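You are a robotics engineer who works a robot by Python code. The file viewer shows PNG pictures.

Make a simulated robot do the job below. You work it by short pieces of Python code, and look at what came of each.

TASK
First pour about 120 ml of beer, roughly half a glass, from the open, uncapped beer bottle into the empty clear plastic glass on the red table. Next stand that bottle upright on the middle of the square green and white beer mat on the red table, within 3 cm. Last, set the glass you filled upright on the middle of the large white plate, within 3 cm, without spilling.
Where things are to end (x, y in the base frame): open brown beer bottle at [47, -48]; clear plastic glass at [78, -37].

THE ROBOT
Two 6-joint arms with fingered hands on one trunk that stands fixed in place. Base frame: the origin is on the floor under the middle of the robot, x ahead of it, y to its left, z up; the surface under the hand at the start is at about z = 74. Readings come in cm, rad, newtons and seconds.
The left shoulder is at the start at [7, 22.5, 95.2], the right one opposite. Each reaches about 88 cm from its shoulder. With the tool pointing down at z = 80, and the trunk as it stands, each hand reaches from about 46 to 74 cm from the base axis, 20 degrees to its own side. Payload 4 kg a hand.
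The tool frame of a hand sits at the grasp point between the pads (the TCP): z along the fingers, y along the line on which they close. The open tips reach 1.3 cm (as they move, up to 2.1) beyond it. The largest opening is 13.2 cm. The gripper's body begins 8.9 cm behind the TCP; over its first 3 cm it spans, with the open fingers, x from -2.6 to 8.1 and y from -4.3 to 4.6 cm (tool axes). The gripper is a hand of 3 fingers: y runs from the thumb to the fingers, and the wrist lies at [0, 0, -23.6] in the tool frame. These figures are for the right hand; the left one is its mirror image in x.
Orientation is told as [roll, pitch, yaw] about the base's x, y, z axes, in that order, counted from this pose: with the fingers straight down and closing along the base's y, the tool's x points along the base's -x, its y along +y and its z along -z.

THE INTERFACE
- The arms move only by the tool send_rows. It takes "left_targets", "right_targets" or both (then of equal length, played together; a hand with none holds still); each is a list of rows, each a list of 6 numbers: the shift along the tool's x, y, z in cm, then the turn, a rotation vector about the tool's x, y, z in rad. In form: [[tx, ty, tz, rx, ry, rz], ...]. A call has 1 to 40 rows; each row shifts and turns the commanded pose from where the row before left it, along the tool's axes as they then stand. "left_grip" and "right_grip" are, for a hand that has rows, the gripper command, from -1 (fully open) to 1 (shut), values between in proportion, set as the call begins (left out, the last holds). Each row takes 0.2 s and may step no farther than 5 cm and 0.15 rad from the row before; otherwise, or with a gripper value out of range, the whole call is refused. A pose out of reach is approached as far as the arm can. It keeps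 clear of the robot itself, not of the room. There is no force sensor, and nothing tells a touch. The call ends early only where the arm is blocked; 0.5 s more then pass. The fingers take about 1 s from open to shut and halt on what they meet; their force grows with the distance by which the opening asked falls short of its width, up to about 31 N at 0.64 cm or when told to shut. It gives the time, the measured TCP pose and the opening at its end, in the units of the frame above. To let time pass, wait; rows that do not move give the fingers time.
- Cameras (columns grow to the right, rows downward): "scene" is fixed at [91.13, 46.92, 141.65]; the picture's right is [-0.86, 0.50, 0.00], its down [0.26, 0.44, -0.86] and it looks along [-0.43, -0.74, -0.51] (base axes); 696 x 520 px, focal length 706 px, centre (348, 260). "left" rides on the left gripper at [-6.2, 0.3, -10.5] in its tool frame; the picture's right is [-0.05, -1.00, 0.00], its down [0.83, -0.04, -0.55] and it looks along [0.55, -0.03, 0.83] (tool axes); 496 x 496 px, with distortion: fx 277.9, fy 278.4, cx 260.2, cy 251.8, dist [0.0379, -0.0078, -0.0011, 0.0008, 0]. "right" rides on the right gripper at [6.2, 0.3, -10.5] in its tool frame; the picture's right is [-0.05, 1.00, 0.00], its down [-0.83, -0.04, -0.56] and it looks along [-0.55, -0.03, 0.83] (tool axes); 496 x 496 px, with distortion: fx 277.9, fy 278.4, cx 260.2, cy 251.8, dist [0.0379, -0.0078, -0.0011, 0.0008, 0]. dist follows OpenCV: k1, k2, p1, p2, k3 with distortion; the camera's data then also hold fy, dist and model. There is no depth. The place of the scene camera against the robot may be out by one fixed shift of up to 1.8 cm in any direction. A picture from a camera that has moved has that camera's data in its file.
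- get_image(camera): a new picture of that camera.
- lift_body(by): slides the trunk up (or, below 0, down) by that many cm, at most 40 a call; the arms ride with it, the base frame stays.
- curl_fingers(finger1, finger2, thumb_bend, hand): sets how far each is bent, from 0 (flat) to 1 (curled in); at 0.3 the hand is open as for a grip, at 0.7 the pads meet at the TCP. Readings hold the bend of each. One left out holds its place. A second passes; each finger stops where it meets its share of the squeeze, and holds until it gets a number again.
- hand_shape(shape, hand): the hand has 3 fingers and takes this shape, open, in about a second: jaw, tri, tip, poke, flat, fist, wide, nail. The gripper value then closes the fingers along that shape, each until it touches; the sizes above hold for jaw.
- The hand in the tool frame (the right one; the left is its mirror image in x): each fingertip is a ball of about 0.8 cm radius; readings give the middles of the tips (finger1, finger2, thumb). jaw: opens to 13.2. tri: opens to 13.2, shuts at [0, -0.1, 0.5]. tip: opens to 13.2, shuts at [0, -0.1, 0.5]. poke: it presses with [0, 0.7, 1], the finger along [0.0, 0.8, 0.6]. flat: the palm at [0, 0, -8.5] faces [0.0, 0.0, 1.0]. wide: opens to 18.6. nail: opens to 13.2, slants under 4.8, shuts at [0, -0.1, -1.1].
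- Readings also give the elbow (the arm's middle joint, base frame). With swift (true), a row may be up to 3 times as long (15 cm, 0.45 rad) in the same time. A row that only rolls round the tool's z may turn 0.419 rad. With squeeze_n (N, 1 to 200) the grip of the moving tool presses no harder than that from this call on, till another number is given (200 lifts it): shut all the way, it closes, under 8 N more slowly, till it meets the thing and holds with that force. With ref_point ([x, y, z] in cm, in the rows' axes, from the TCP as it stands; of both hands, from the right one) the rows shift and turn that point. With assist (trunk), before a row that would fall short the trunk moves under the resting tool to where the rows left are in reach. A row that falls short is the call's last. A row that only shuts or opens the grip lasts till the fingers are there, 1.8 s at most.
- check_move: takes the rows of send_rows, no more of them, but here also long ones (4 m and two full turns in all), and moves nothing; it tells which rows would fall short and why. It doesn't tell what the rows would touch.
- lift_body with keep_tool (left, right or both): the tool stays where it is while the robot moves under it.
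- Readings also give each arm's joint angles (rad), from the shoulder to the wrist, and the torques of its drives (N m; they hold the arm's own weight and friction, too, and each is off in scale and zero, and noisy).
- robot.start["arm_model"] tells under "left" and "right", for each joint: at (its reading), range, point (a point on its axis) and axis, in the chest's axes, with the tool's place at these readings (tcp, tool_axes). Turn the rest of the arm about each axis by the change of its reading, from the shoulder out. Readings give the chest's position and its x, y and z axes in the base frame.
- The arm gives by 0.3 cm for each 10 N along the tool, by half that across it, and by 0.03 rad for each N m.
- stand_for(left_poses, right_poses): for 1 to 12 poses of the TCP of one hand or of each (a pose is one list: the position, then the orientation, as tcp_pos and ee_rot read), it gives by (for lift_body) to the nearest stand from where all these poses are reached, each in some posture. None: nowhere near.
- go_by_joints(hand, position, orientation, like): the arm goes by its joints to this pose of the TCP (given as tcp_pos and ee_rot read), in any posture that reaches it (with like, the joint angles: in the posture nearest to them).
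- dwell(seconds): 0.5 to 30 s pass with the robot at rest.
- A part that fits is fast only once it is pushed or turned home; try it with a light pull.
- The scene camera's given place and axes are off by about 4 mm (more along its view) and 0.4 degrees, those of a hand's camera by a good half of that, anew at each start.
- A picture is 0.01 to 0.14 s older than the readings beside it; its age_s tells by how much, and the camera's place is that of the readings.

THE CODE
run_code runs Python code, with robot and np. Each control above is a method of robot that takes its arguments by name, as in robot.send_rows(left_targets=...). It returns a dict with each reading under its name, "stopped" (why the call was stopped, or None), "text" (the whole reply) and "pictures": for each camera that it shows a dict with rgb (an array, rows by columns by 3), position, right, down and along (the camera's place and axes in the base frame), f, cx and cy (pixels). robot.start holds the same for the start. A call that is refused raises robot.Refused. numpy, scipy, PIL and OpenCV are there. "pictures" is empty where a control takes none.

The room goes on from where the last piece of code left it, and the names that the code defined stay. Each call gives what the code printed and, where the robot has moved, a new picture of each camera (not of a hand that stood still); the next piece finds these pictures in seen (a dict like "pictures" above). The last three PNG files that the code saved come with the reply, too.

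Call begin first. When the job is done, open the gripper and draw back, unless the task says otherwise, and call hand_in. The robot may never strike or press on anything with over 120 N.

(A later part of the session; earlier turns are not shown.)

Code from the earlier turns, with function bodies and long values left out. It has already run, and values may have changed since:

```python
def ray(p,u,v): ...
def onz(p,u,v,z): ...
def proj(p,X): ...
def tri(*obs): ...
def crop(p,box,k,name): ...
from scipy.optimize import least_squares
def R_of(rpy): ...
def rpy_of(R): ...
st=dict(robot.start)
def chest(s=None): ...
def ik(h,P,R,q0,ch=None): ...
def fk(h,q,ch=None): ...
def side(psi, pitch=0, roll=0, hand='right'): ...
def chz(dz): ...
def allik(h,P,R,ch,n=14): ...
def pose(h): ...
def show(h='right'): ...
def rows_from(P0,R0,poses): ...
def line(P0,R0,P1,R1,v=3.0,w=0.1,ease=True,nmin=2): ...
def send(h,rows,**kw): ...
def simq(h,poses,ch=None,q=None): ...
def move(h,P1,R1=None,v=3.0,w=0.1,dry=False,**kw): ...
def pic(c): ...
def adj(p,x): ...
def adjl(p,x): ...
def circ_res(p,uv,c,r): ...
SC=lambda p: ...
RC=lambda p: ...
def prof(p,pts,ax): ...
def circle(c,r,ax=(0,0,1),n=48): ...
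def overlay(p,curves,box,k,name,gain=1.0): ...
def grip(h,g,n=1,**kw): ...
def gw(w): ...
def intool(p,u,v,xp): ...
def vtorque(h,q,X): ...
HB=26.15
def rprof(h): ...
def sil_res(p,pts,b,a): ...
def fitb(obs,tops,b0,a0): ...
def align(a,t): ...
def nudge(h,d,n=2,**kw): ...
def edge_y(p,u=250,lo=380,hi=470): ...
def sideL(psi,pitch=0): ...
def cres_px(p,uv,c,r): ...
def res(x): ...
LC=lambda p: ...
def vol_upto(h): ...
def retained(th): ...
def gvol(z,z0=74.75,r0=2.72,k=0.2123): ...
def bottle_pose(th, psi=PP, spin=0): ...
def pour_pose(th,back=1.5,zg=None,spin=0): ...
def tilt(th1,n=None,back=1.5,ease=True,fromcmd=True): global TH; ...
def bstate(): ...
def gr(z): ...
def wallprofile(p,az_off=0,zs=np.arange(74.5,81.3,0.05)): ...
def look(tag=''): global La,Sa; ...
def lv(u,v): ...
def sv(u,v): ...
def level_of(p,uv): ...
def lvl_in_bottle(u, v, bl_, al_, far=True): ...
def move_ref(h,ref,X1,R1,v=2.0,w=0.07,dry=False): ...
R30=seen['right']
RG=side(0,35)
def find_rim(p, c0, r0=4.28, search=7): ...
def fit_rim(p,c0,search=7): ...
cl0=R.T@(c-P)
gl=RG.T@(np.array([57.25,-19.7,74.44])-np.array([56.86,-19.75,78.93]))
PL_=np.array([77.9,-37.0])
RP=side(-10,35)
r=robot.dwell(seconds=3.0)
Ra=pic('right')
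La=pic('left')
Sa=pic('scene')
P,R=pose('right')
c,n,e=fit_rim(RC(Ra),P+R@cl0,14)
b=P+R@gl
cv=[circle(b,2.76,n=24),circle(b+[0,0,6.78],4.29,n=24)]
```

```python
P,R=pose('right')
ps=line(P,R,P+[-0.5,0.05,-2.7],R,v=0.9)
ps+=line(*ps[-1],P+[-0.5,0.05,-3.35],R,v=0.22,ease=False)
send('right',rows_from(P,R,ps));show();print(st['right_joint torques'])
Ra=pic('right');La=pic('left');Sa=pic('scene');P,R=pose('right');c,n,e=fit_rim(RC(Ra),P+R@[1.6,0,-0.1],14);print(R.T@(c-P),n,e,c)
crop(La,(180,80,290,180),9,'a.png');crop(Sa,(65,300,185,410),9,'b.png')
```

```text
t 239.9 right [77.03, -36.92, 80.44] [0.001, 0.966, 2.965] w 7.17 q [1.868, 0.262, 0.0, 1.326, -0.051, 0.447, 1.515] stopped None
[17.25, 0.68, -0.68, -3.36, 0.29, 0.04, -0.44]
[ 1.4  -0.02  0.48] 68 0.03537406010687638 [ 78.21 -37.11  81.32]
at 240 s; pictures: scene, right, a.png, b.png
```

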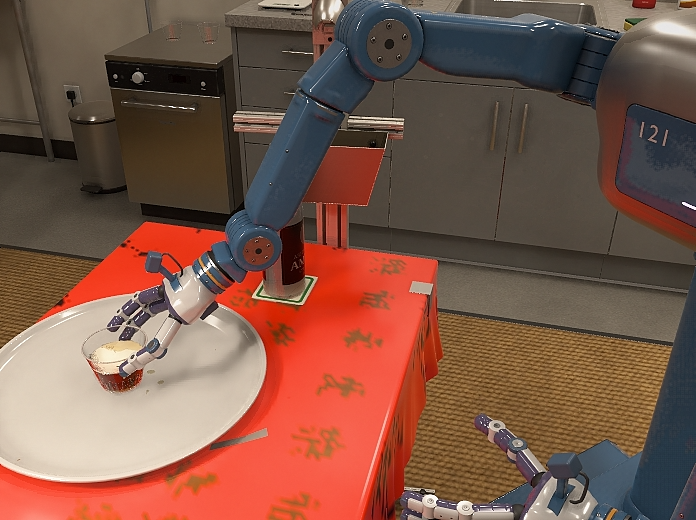

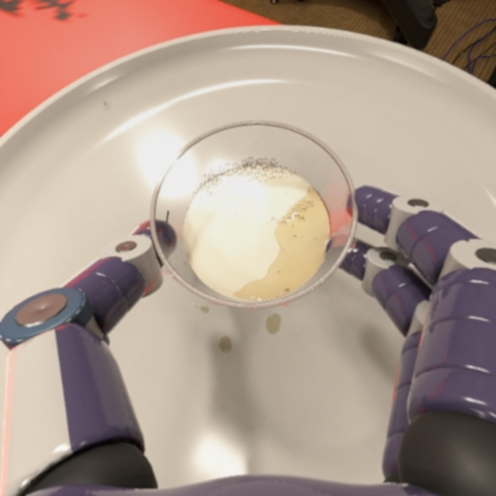

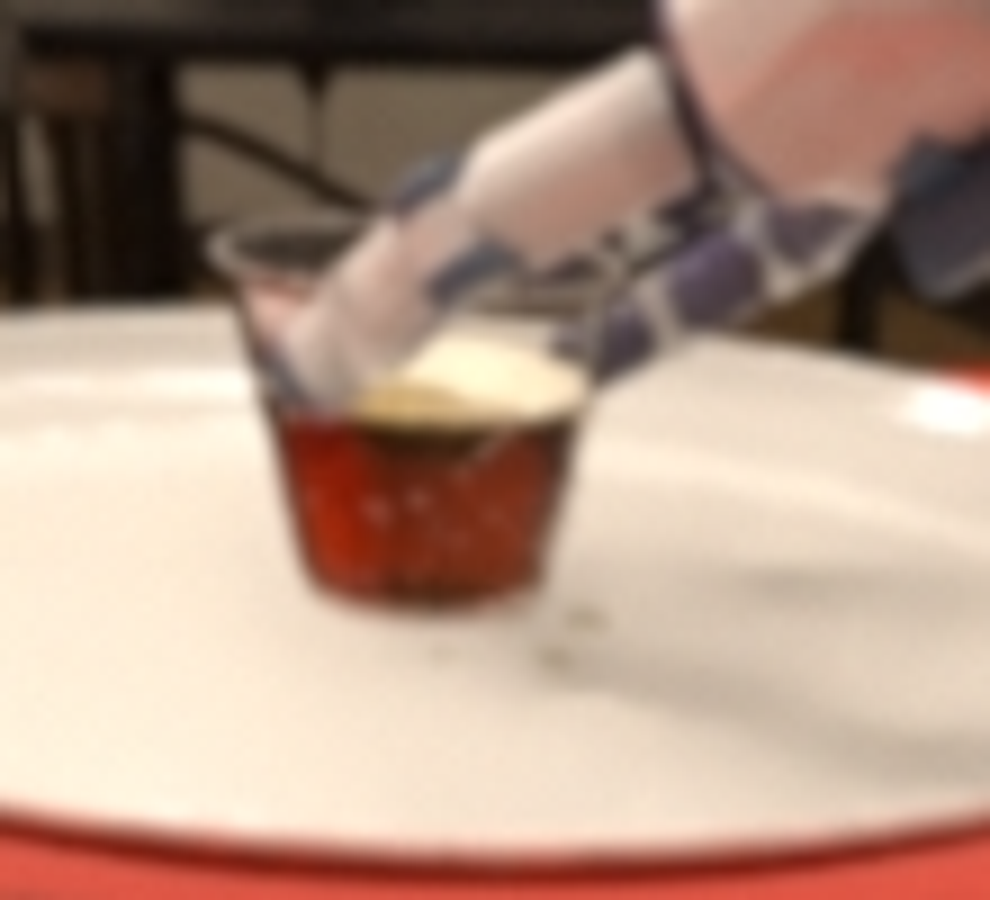

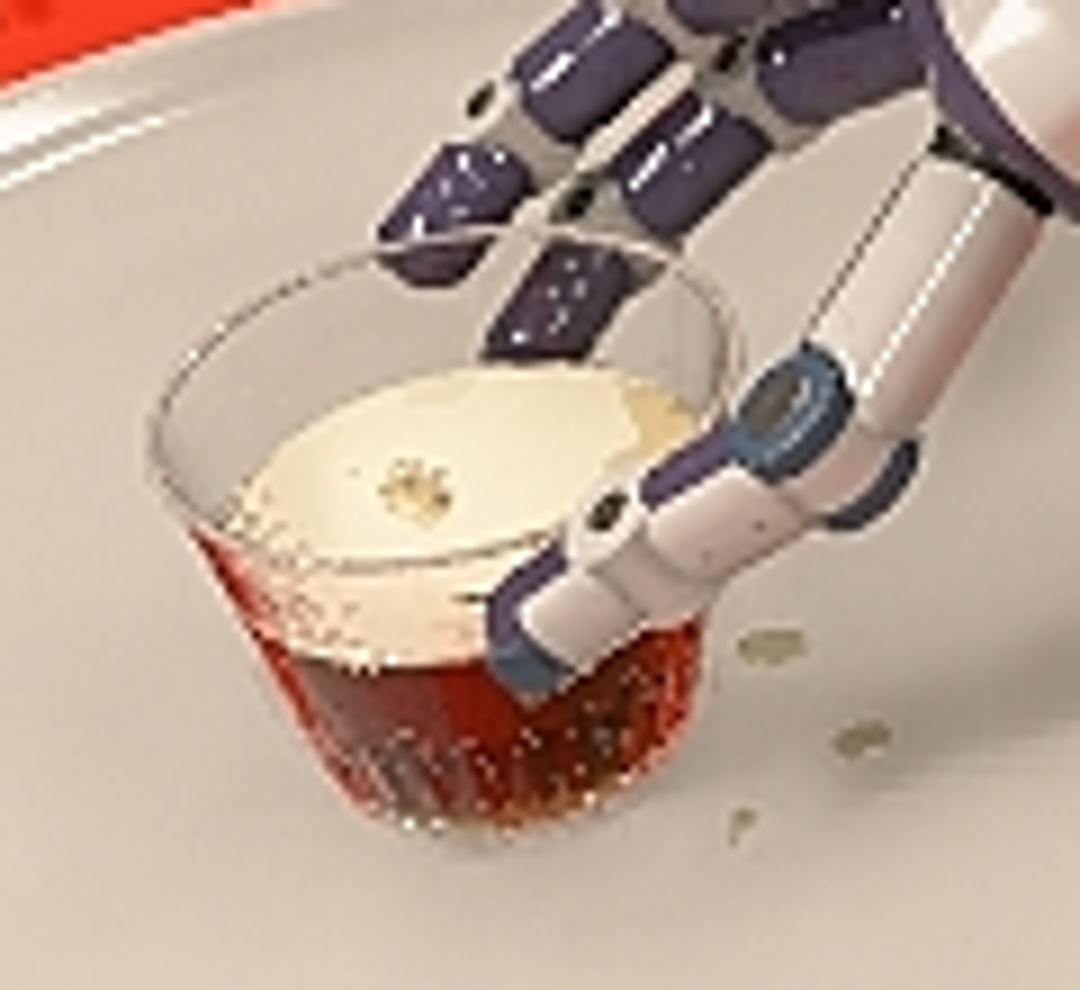

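```python
print('drop',tri((SC(Sa),65+772/9,300+646/9),(RC(Ra),273,323)))
grip('right',gw(8.6),n=3,squeeze_n=5)
grip('right',gw(12.5),n=3)
r=robot.dwell(seconds=2.0);st.update(r)
Ra=pic('right');La=pic('left');Sa=pic('scene');P,R=pose('right');c,n,e=fit_rim(RC(Ra),c,14);print(R.T@(c-P),n,e,c)
crop(La,(180,80,290,180),9,'a.png');crop(Sa,(65,300,185,410),9,'b.png')
```

```text
drop (array([ 74.01, -37.06,  74.93]), [0.04, 0.04])
t 241.9 right [77.04, -36.95, 80.17] [-0.003, 0.96, 2.965] w 8.56 q [1.864, 0.262, 0.0, 1.325, -0.052, 0.447, 1.518] stopped None
[[1.19, 5.09, 0.58], [-1.21, 5.14, 0.66], [0.03, -5.2, 0.36]] [0.44, 0.44, 0.45]
t 243.3 right [77.04, -36.96, 80.18] [-0.004, 0.96, 2.965] w 12.48 q [1.864, 0.262, 0.0, 1.325, -0.052, 0.447, 1.518] stopped None
[[1.17, 7.01, 0.53], [-1.25, 6.94, 0.45], [0.01, -7.15, 0.28]] [0.32, 0.32, 0.32]
[ 1.64 -0.11  0.23] 68 0.032192761838169215 [ 78.17 -37.05  81.4 ]
at 245 s; pictures: scene, right, a.png, b.png
```

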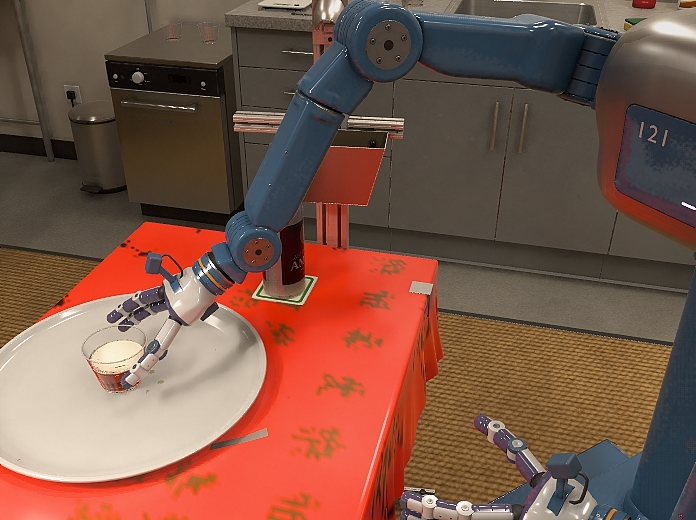

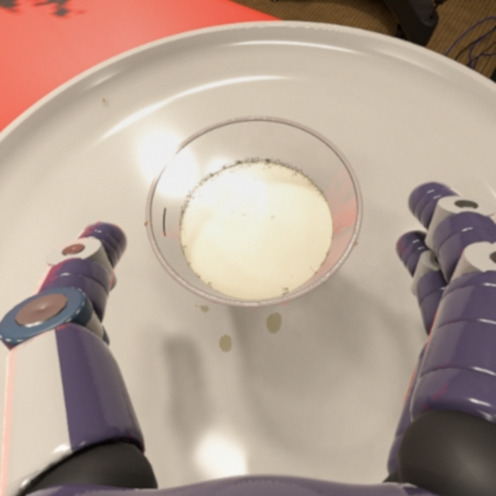

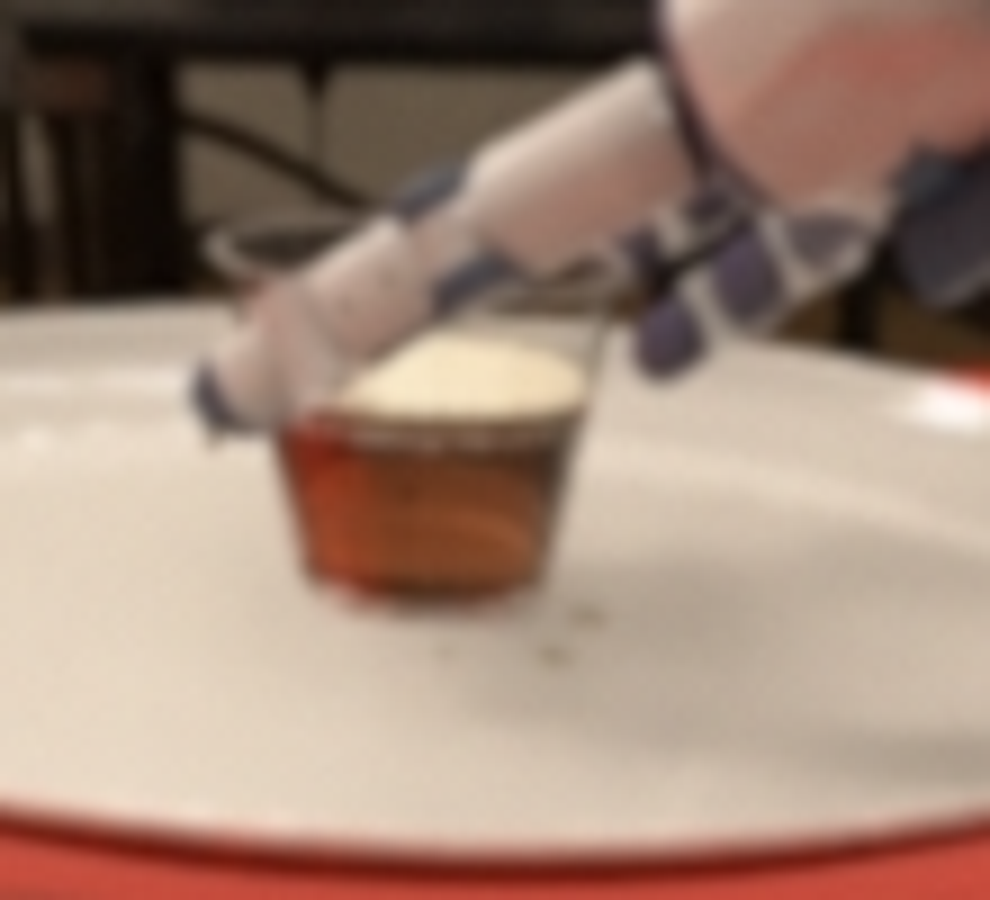

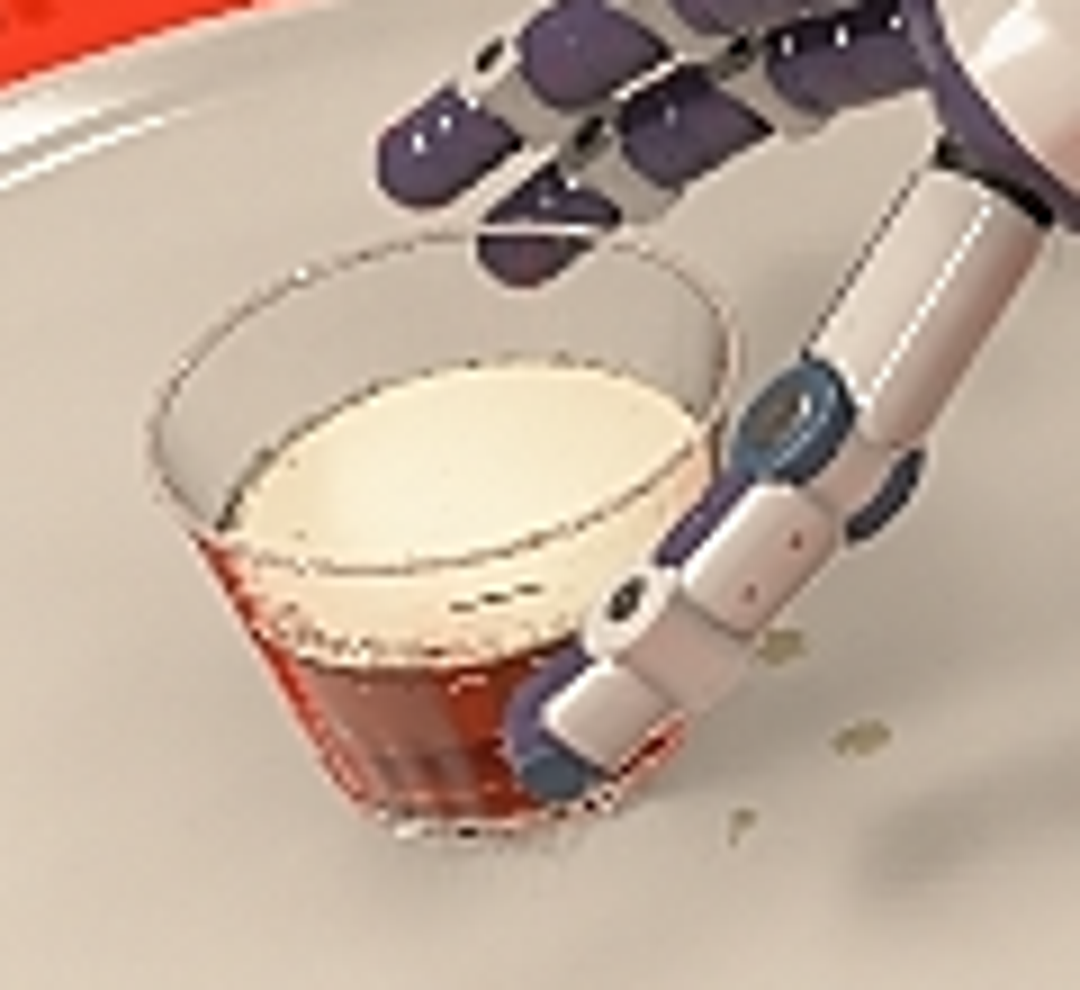

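```python
P,R=pose('right')
move_ref('right',np.zeros(3),P+[-4,0.7,11],R,v=2)
move_ref('right',np.zeros(3),np.array([60,-20,108.]),side(-15,35),v=3)
grip('right',-1,n=2)
move('left',(52,14,95),sideL(-62,3),v=3)
r=robot.dwell(seconds=2.0);st.update(r)
Ra=pic('right');La=pic('left');Sa=pic('scene')
GF=np.array([78.15,-37.05])
cv=[circle(np.r_[GF,74.93],2.76,n=24),circle(np.r_[GF,81.7],4.29,n=24),circle(np.r_[GF,78.62+0.49],gr(78.62),n=24)]
overlay(SC(Sa),cv,(65,300,185,410),8,'a.png')
cv=[circle(np.r_[47,-48,74.75+h],rprof(h),n=24) for h in(0.3,15,26.15)]
overlay(SC(Sa),cv,(230,125,340,320),5,'b.png',1.2)
print('bottle top',onz(SC(Sa),277.5,146.5,74.75+HB))
```

```text
t 247.6 right [73.13, -36.27, 91.05] [-0.002, 0.962, 2.962] w 12.48 q [2.239, 0.335, 0.0, 1.688, 0.086, 0.45, 1.278] stopped None
15 1.17 [ 2.26 -0.4   0.    1.72 -0.03  0.19  1.22] [2.96 0.34 0.   2.24 0.43 0.52 2.12] right hand would fall short: row 12, 13, 14 (row 12: the arm would meet the robot's body; short by 0.8 cm and 0.0 rad; the last pose is in reach with the trunk moved by -45.0 cm; with assist the robot looks for a place from which the rows are in reach)
right fingertips at the last pose, as now bent (base frame): [[59.2, -27.3, 108.7], [57.9, -26.8, 106.8], [62.1, -13.3, 107.8]]
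t 248.3 right [73.17, -36.26, 91.02] [-0.001, 0.96, 2.964] w 13.22 q [2.239, 0.335, 0.0, 1.686, 0.086, 0.45, 1.278] stopped None
[[1.21, 7.4, 0.53], [-1.19, 7.48, 0.51], [0.07, -7.55, 0.42]] [0.3, 0.3, 0.3]
t 250.2 left [52.21, 14.06, 95.1] [0.084, -1.514, -1.17] w 13.2 q [2.183, 0.649, 0.0, 2.037, -1.667, 1.175, 1.625] stopped None
bottle top [ 47.07 -47.62 100.9 ]
at 252 s; pictures: scene, right, left, a.png, b.png
```

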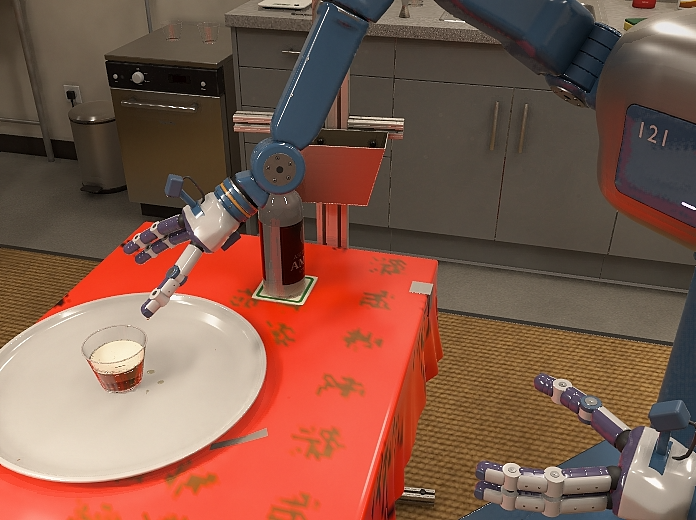

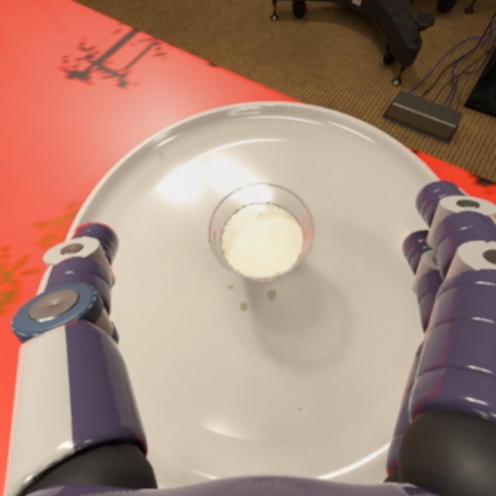

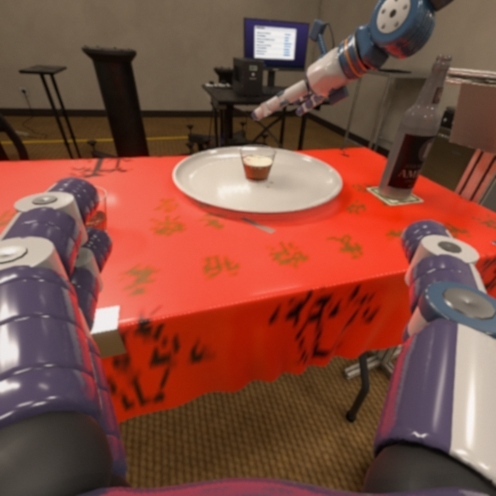

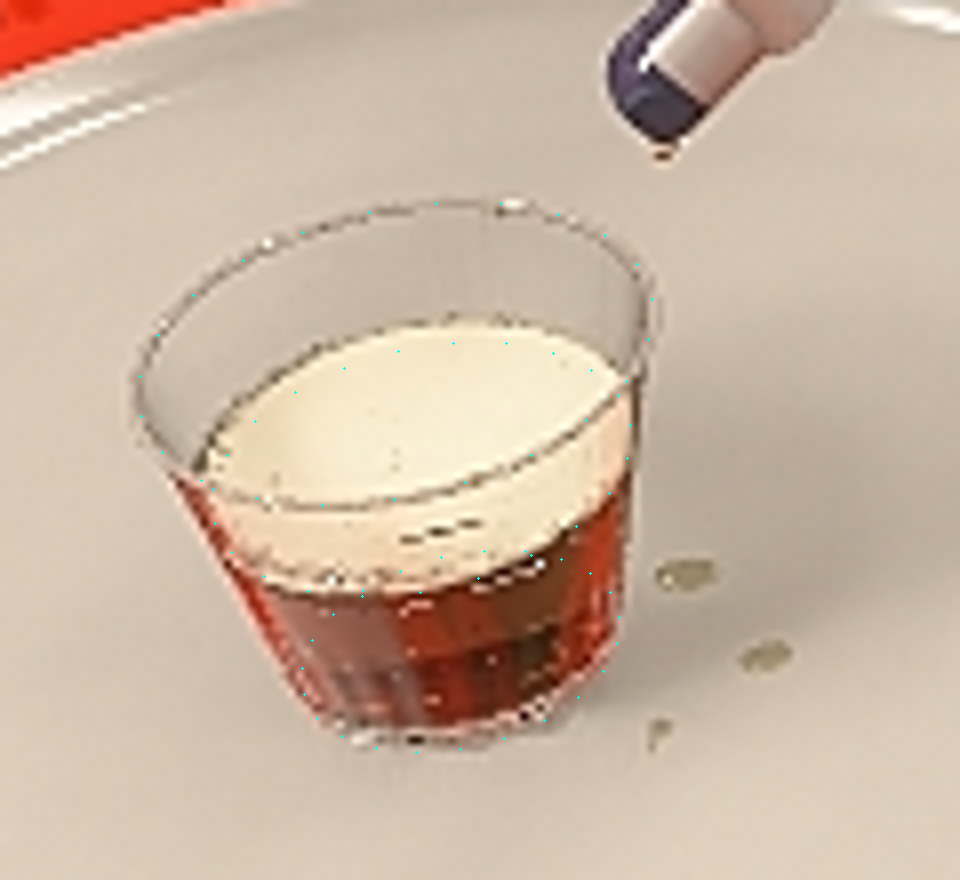

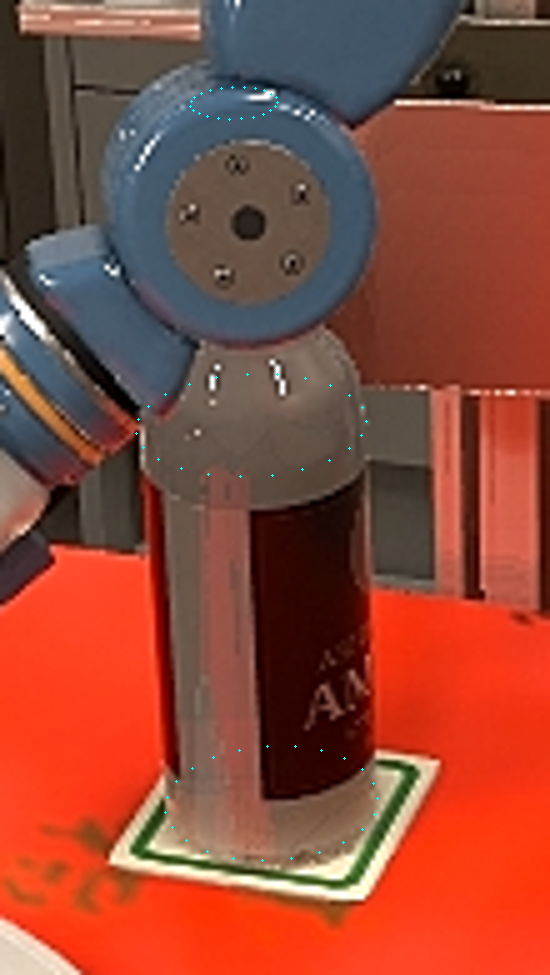

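```python
move_ref('right',np.zeros(3),np.array([66,-21,104.]),side(3,30),v=2.5)
r=robot.dwell(seconds=2.0);st.update(r)
Ra=pic('right');La=pic('left');Sa=pic('scene')
pts=np.array([(470,322),(300,358),(580,338),(350,594),(480,573),(260,570)])/8+[65,300]
o=least_squares(lambda z:cres_px(SC(Sa),pts,np.r_[GF,z[0]+0.49],gr(z[0])),[78.9],diff_step=1e-4);print('level incl. foam',o.x,gvol(o.x[0]))
cv=[circle(np.r_[47,-48,74.75+h],rprof(h),n=24) for h in(0.3,15,26.15)]
overlay(SC(Sa),cv,(230,125,340,320),5,'a.png',1.2)
print('other glass',onz(RC(R30),157,155,74.4))
overlay(RC(Ra),[circle(np.r_[onz(RC(R30),157,155,74.4)],2.76,n=24),circle([77.75,-36.96,76.68],20.35),circle([78,-37,81.7],4.29,n=24)],(0,0,496,496),2,'b.png')
crop(La,(210,120,310,200),9,'c.png')
```

```text
t 255.2 right [65.86, -20.89, 104.05] [-0.007, 1.046, -3.095] w 13.18 q [2.686, -0.024, 0.0, 2.129, -0.098, 0.511, 1.656] stopped None
level incl. foam [78.98] 134.22689816337333
other glass [91.14  0.43 74.4 ]
at 257 s; pictures: scene, right, a.png, b.png, c.png
```

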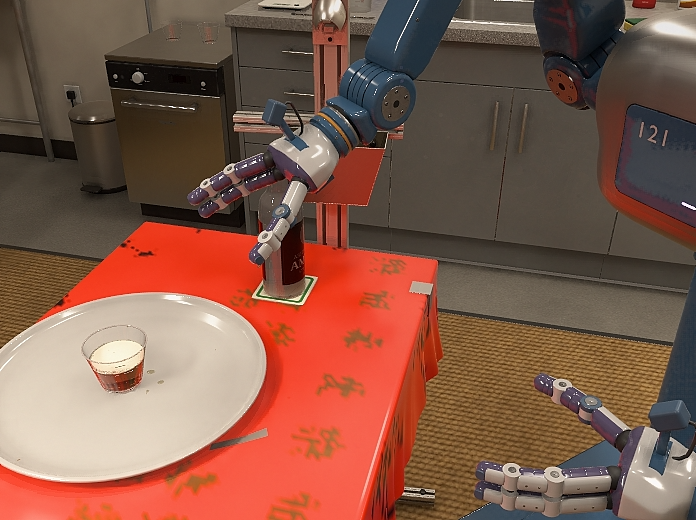

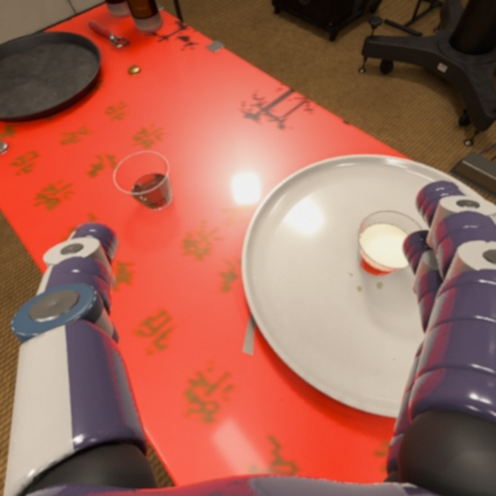

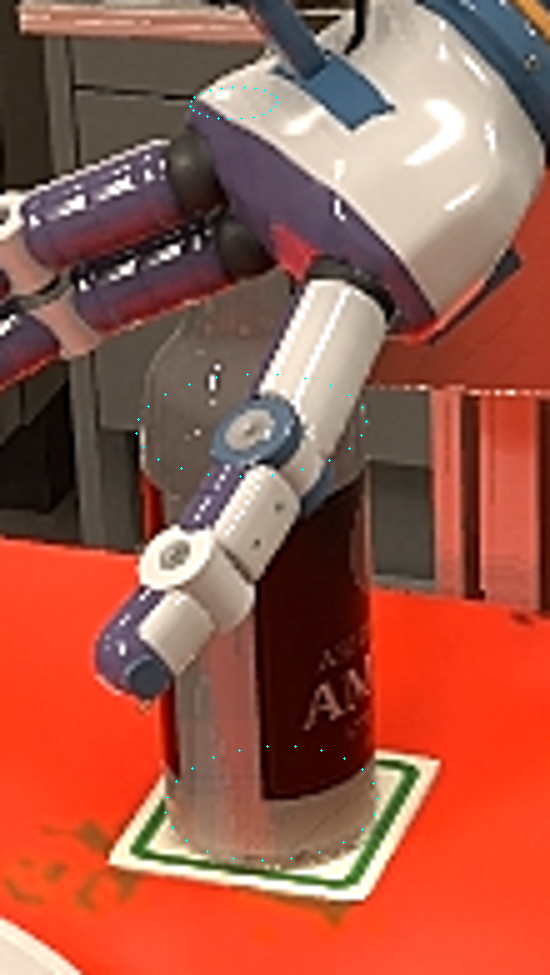

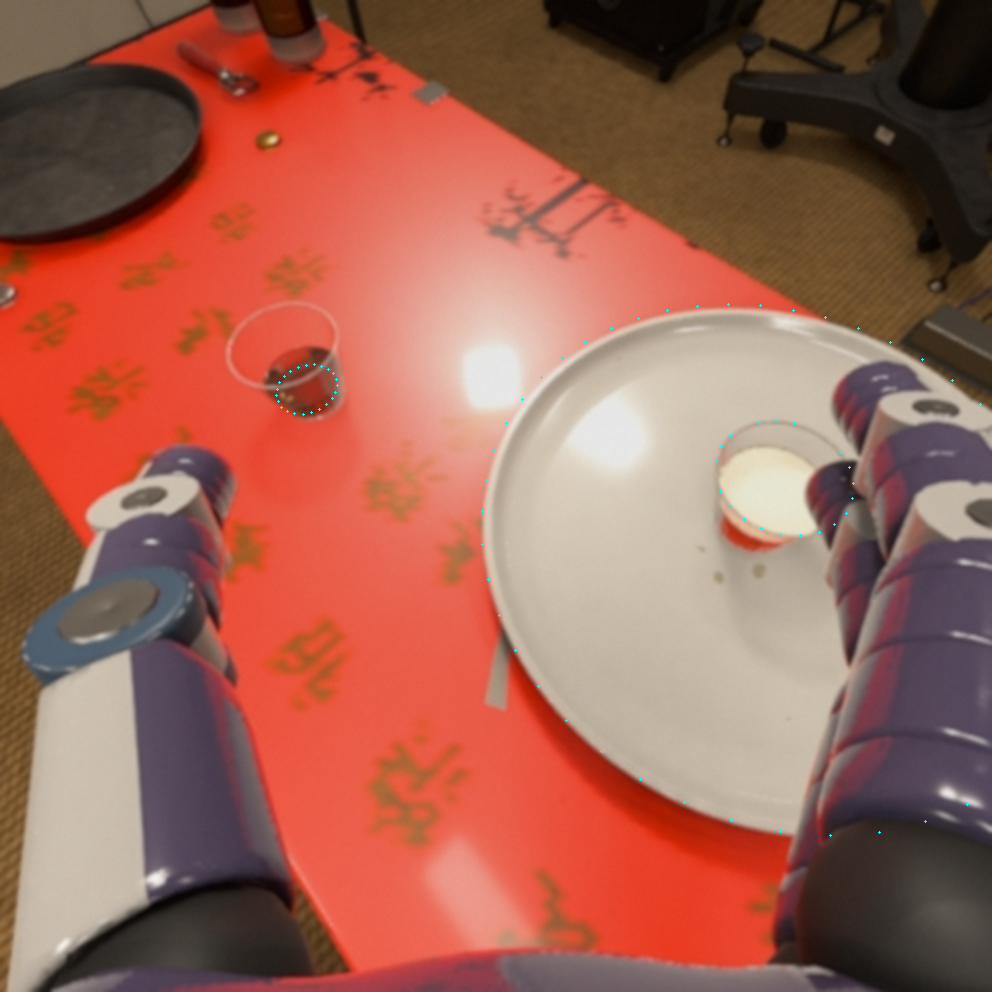

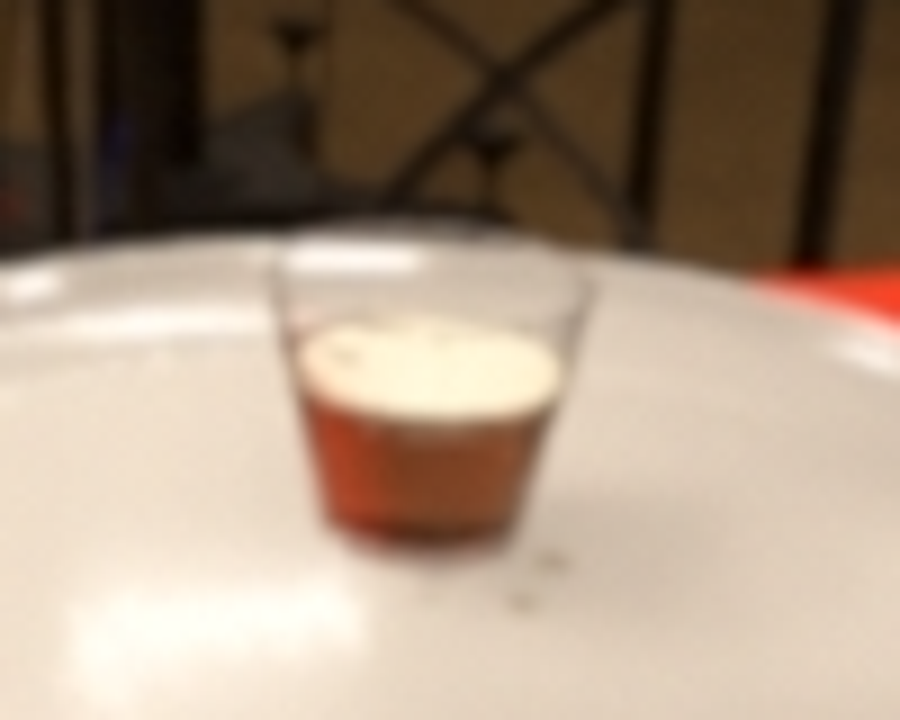

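Request:
hand_in()

```text
Handed in.
```

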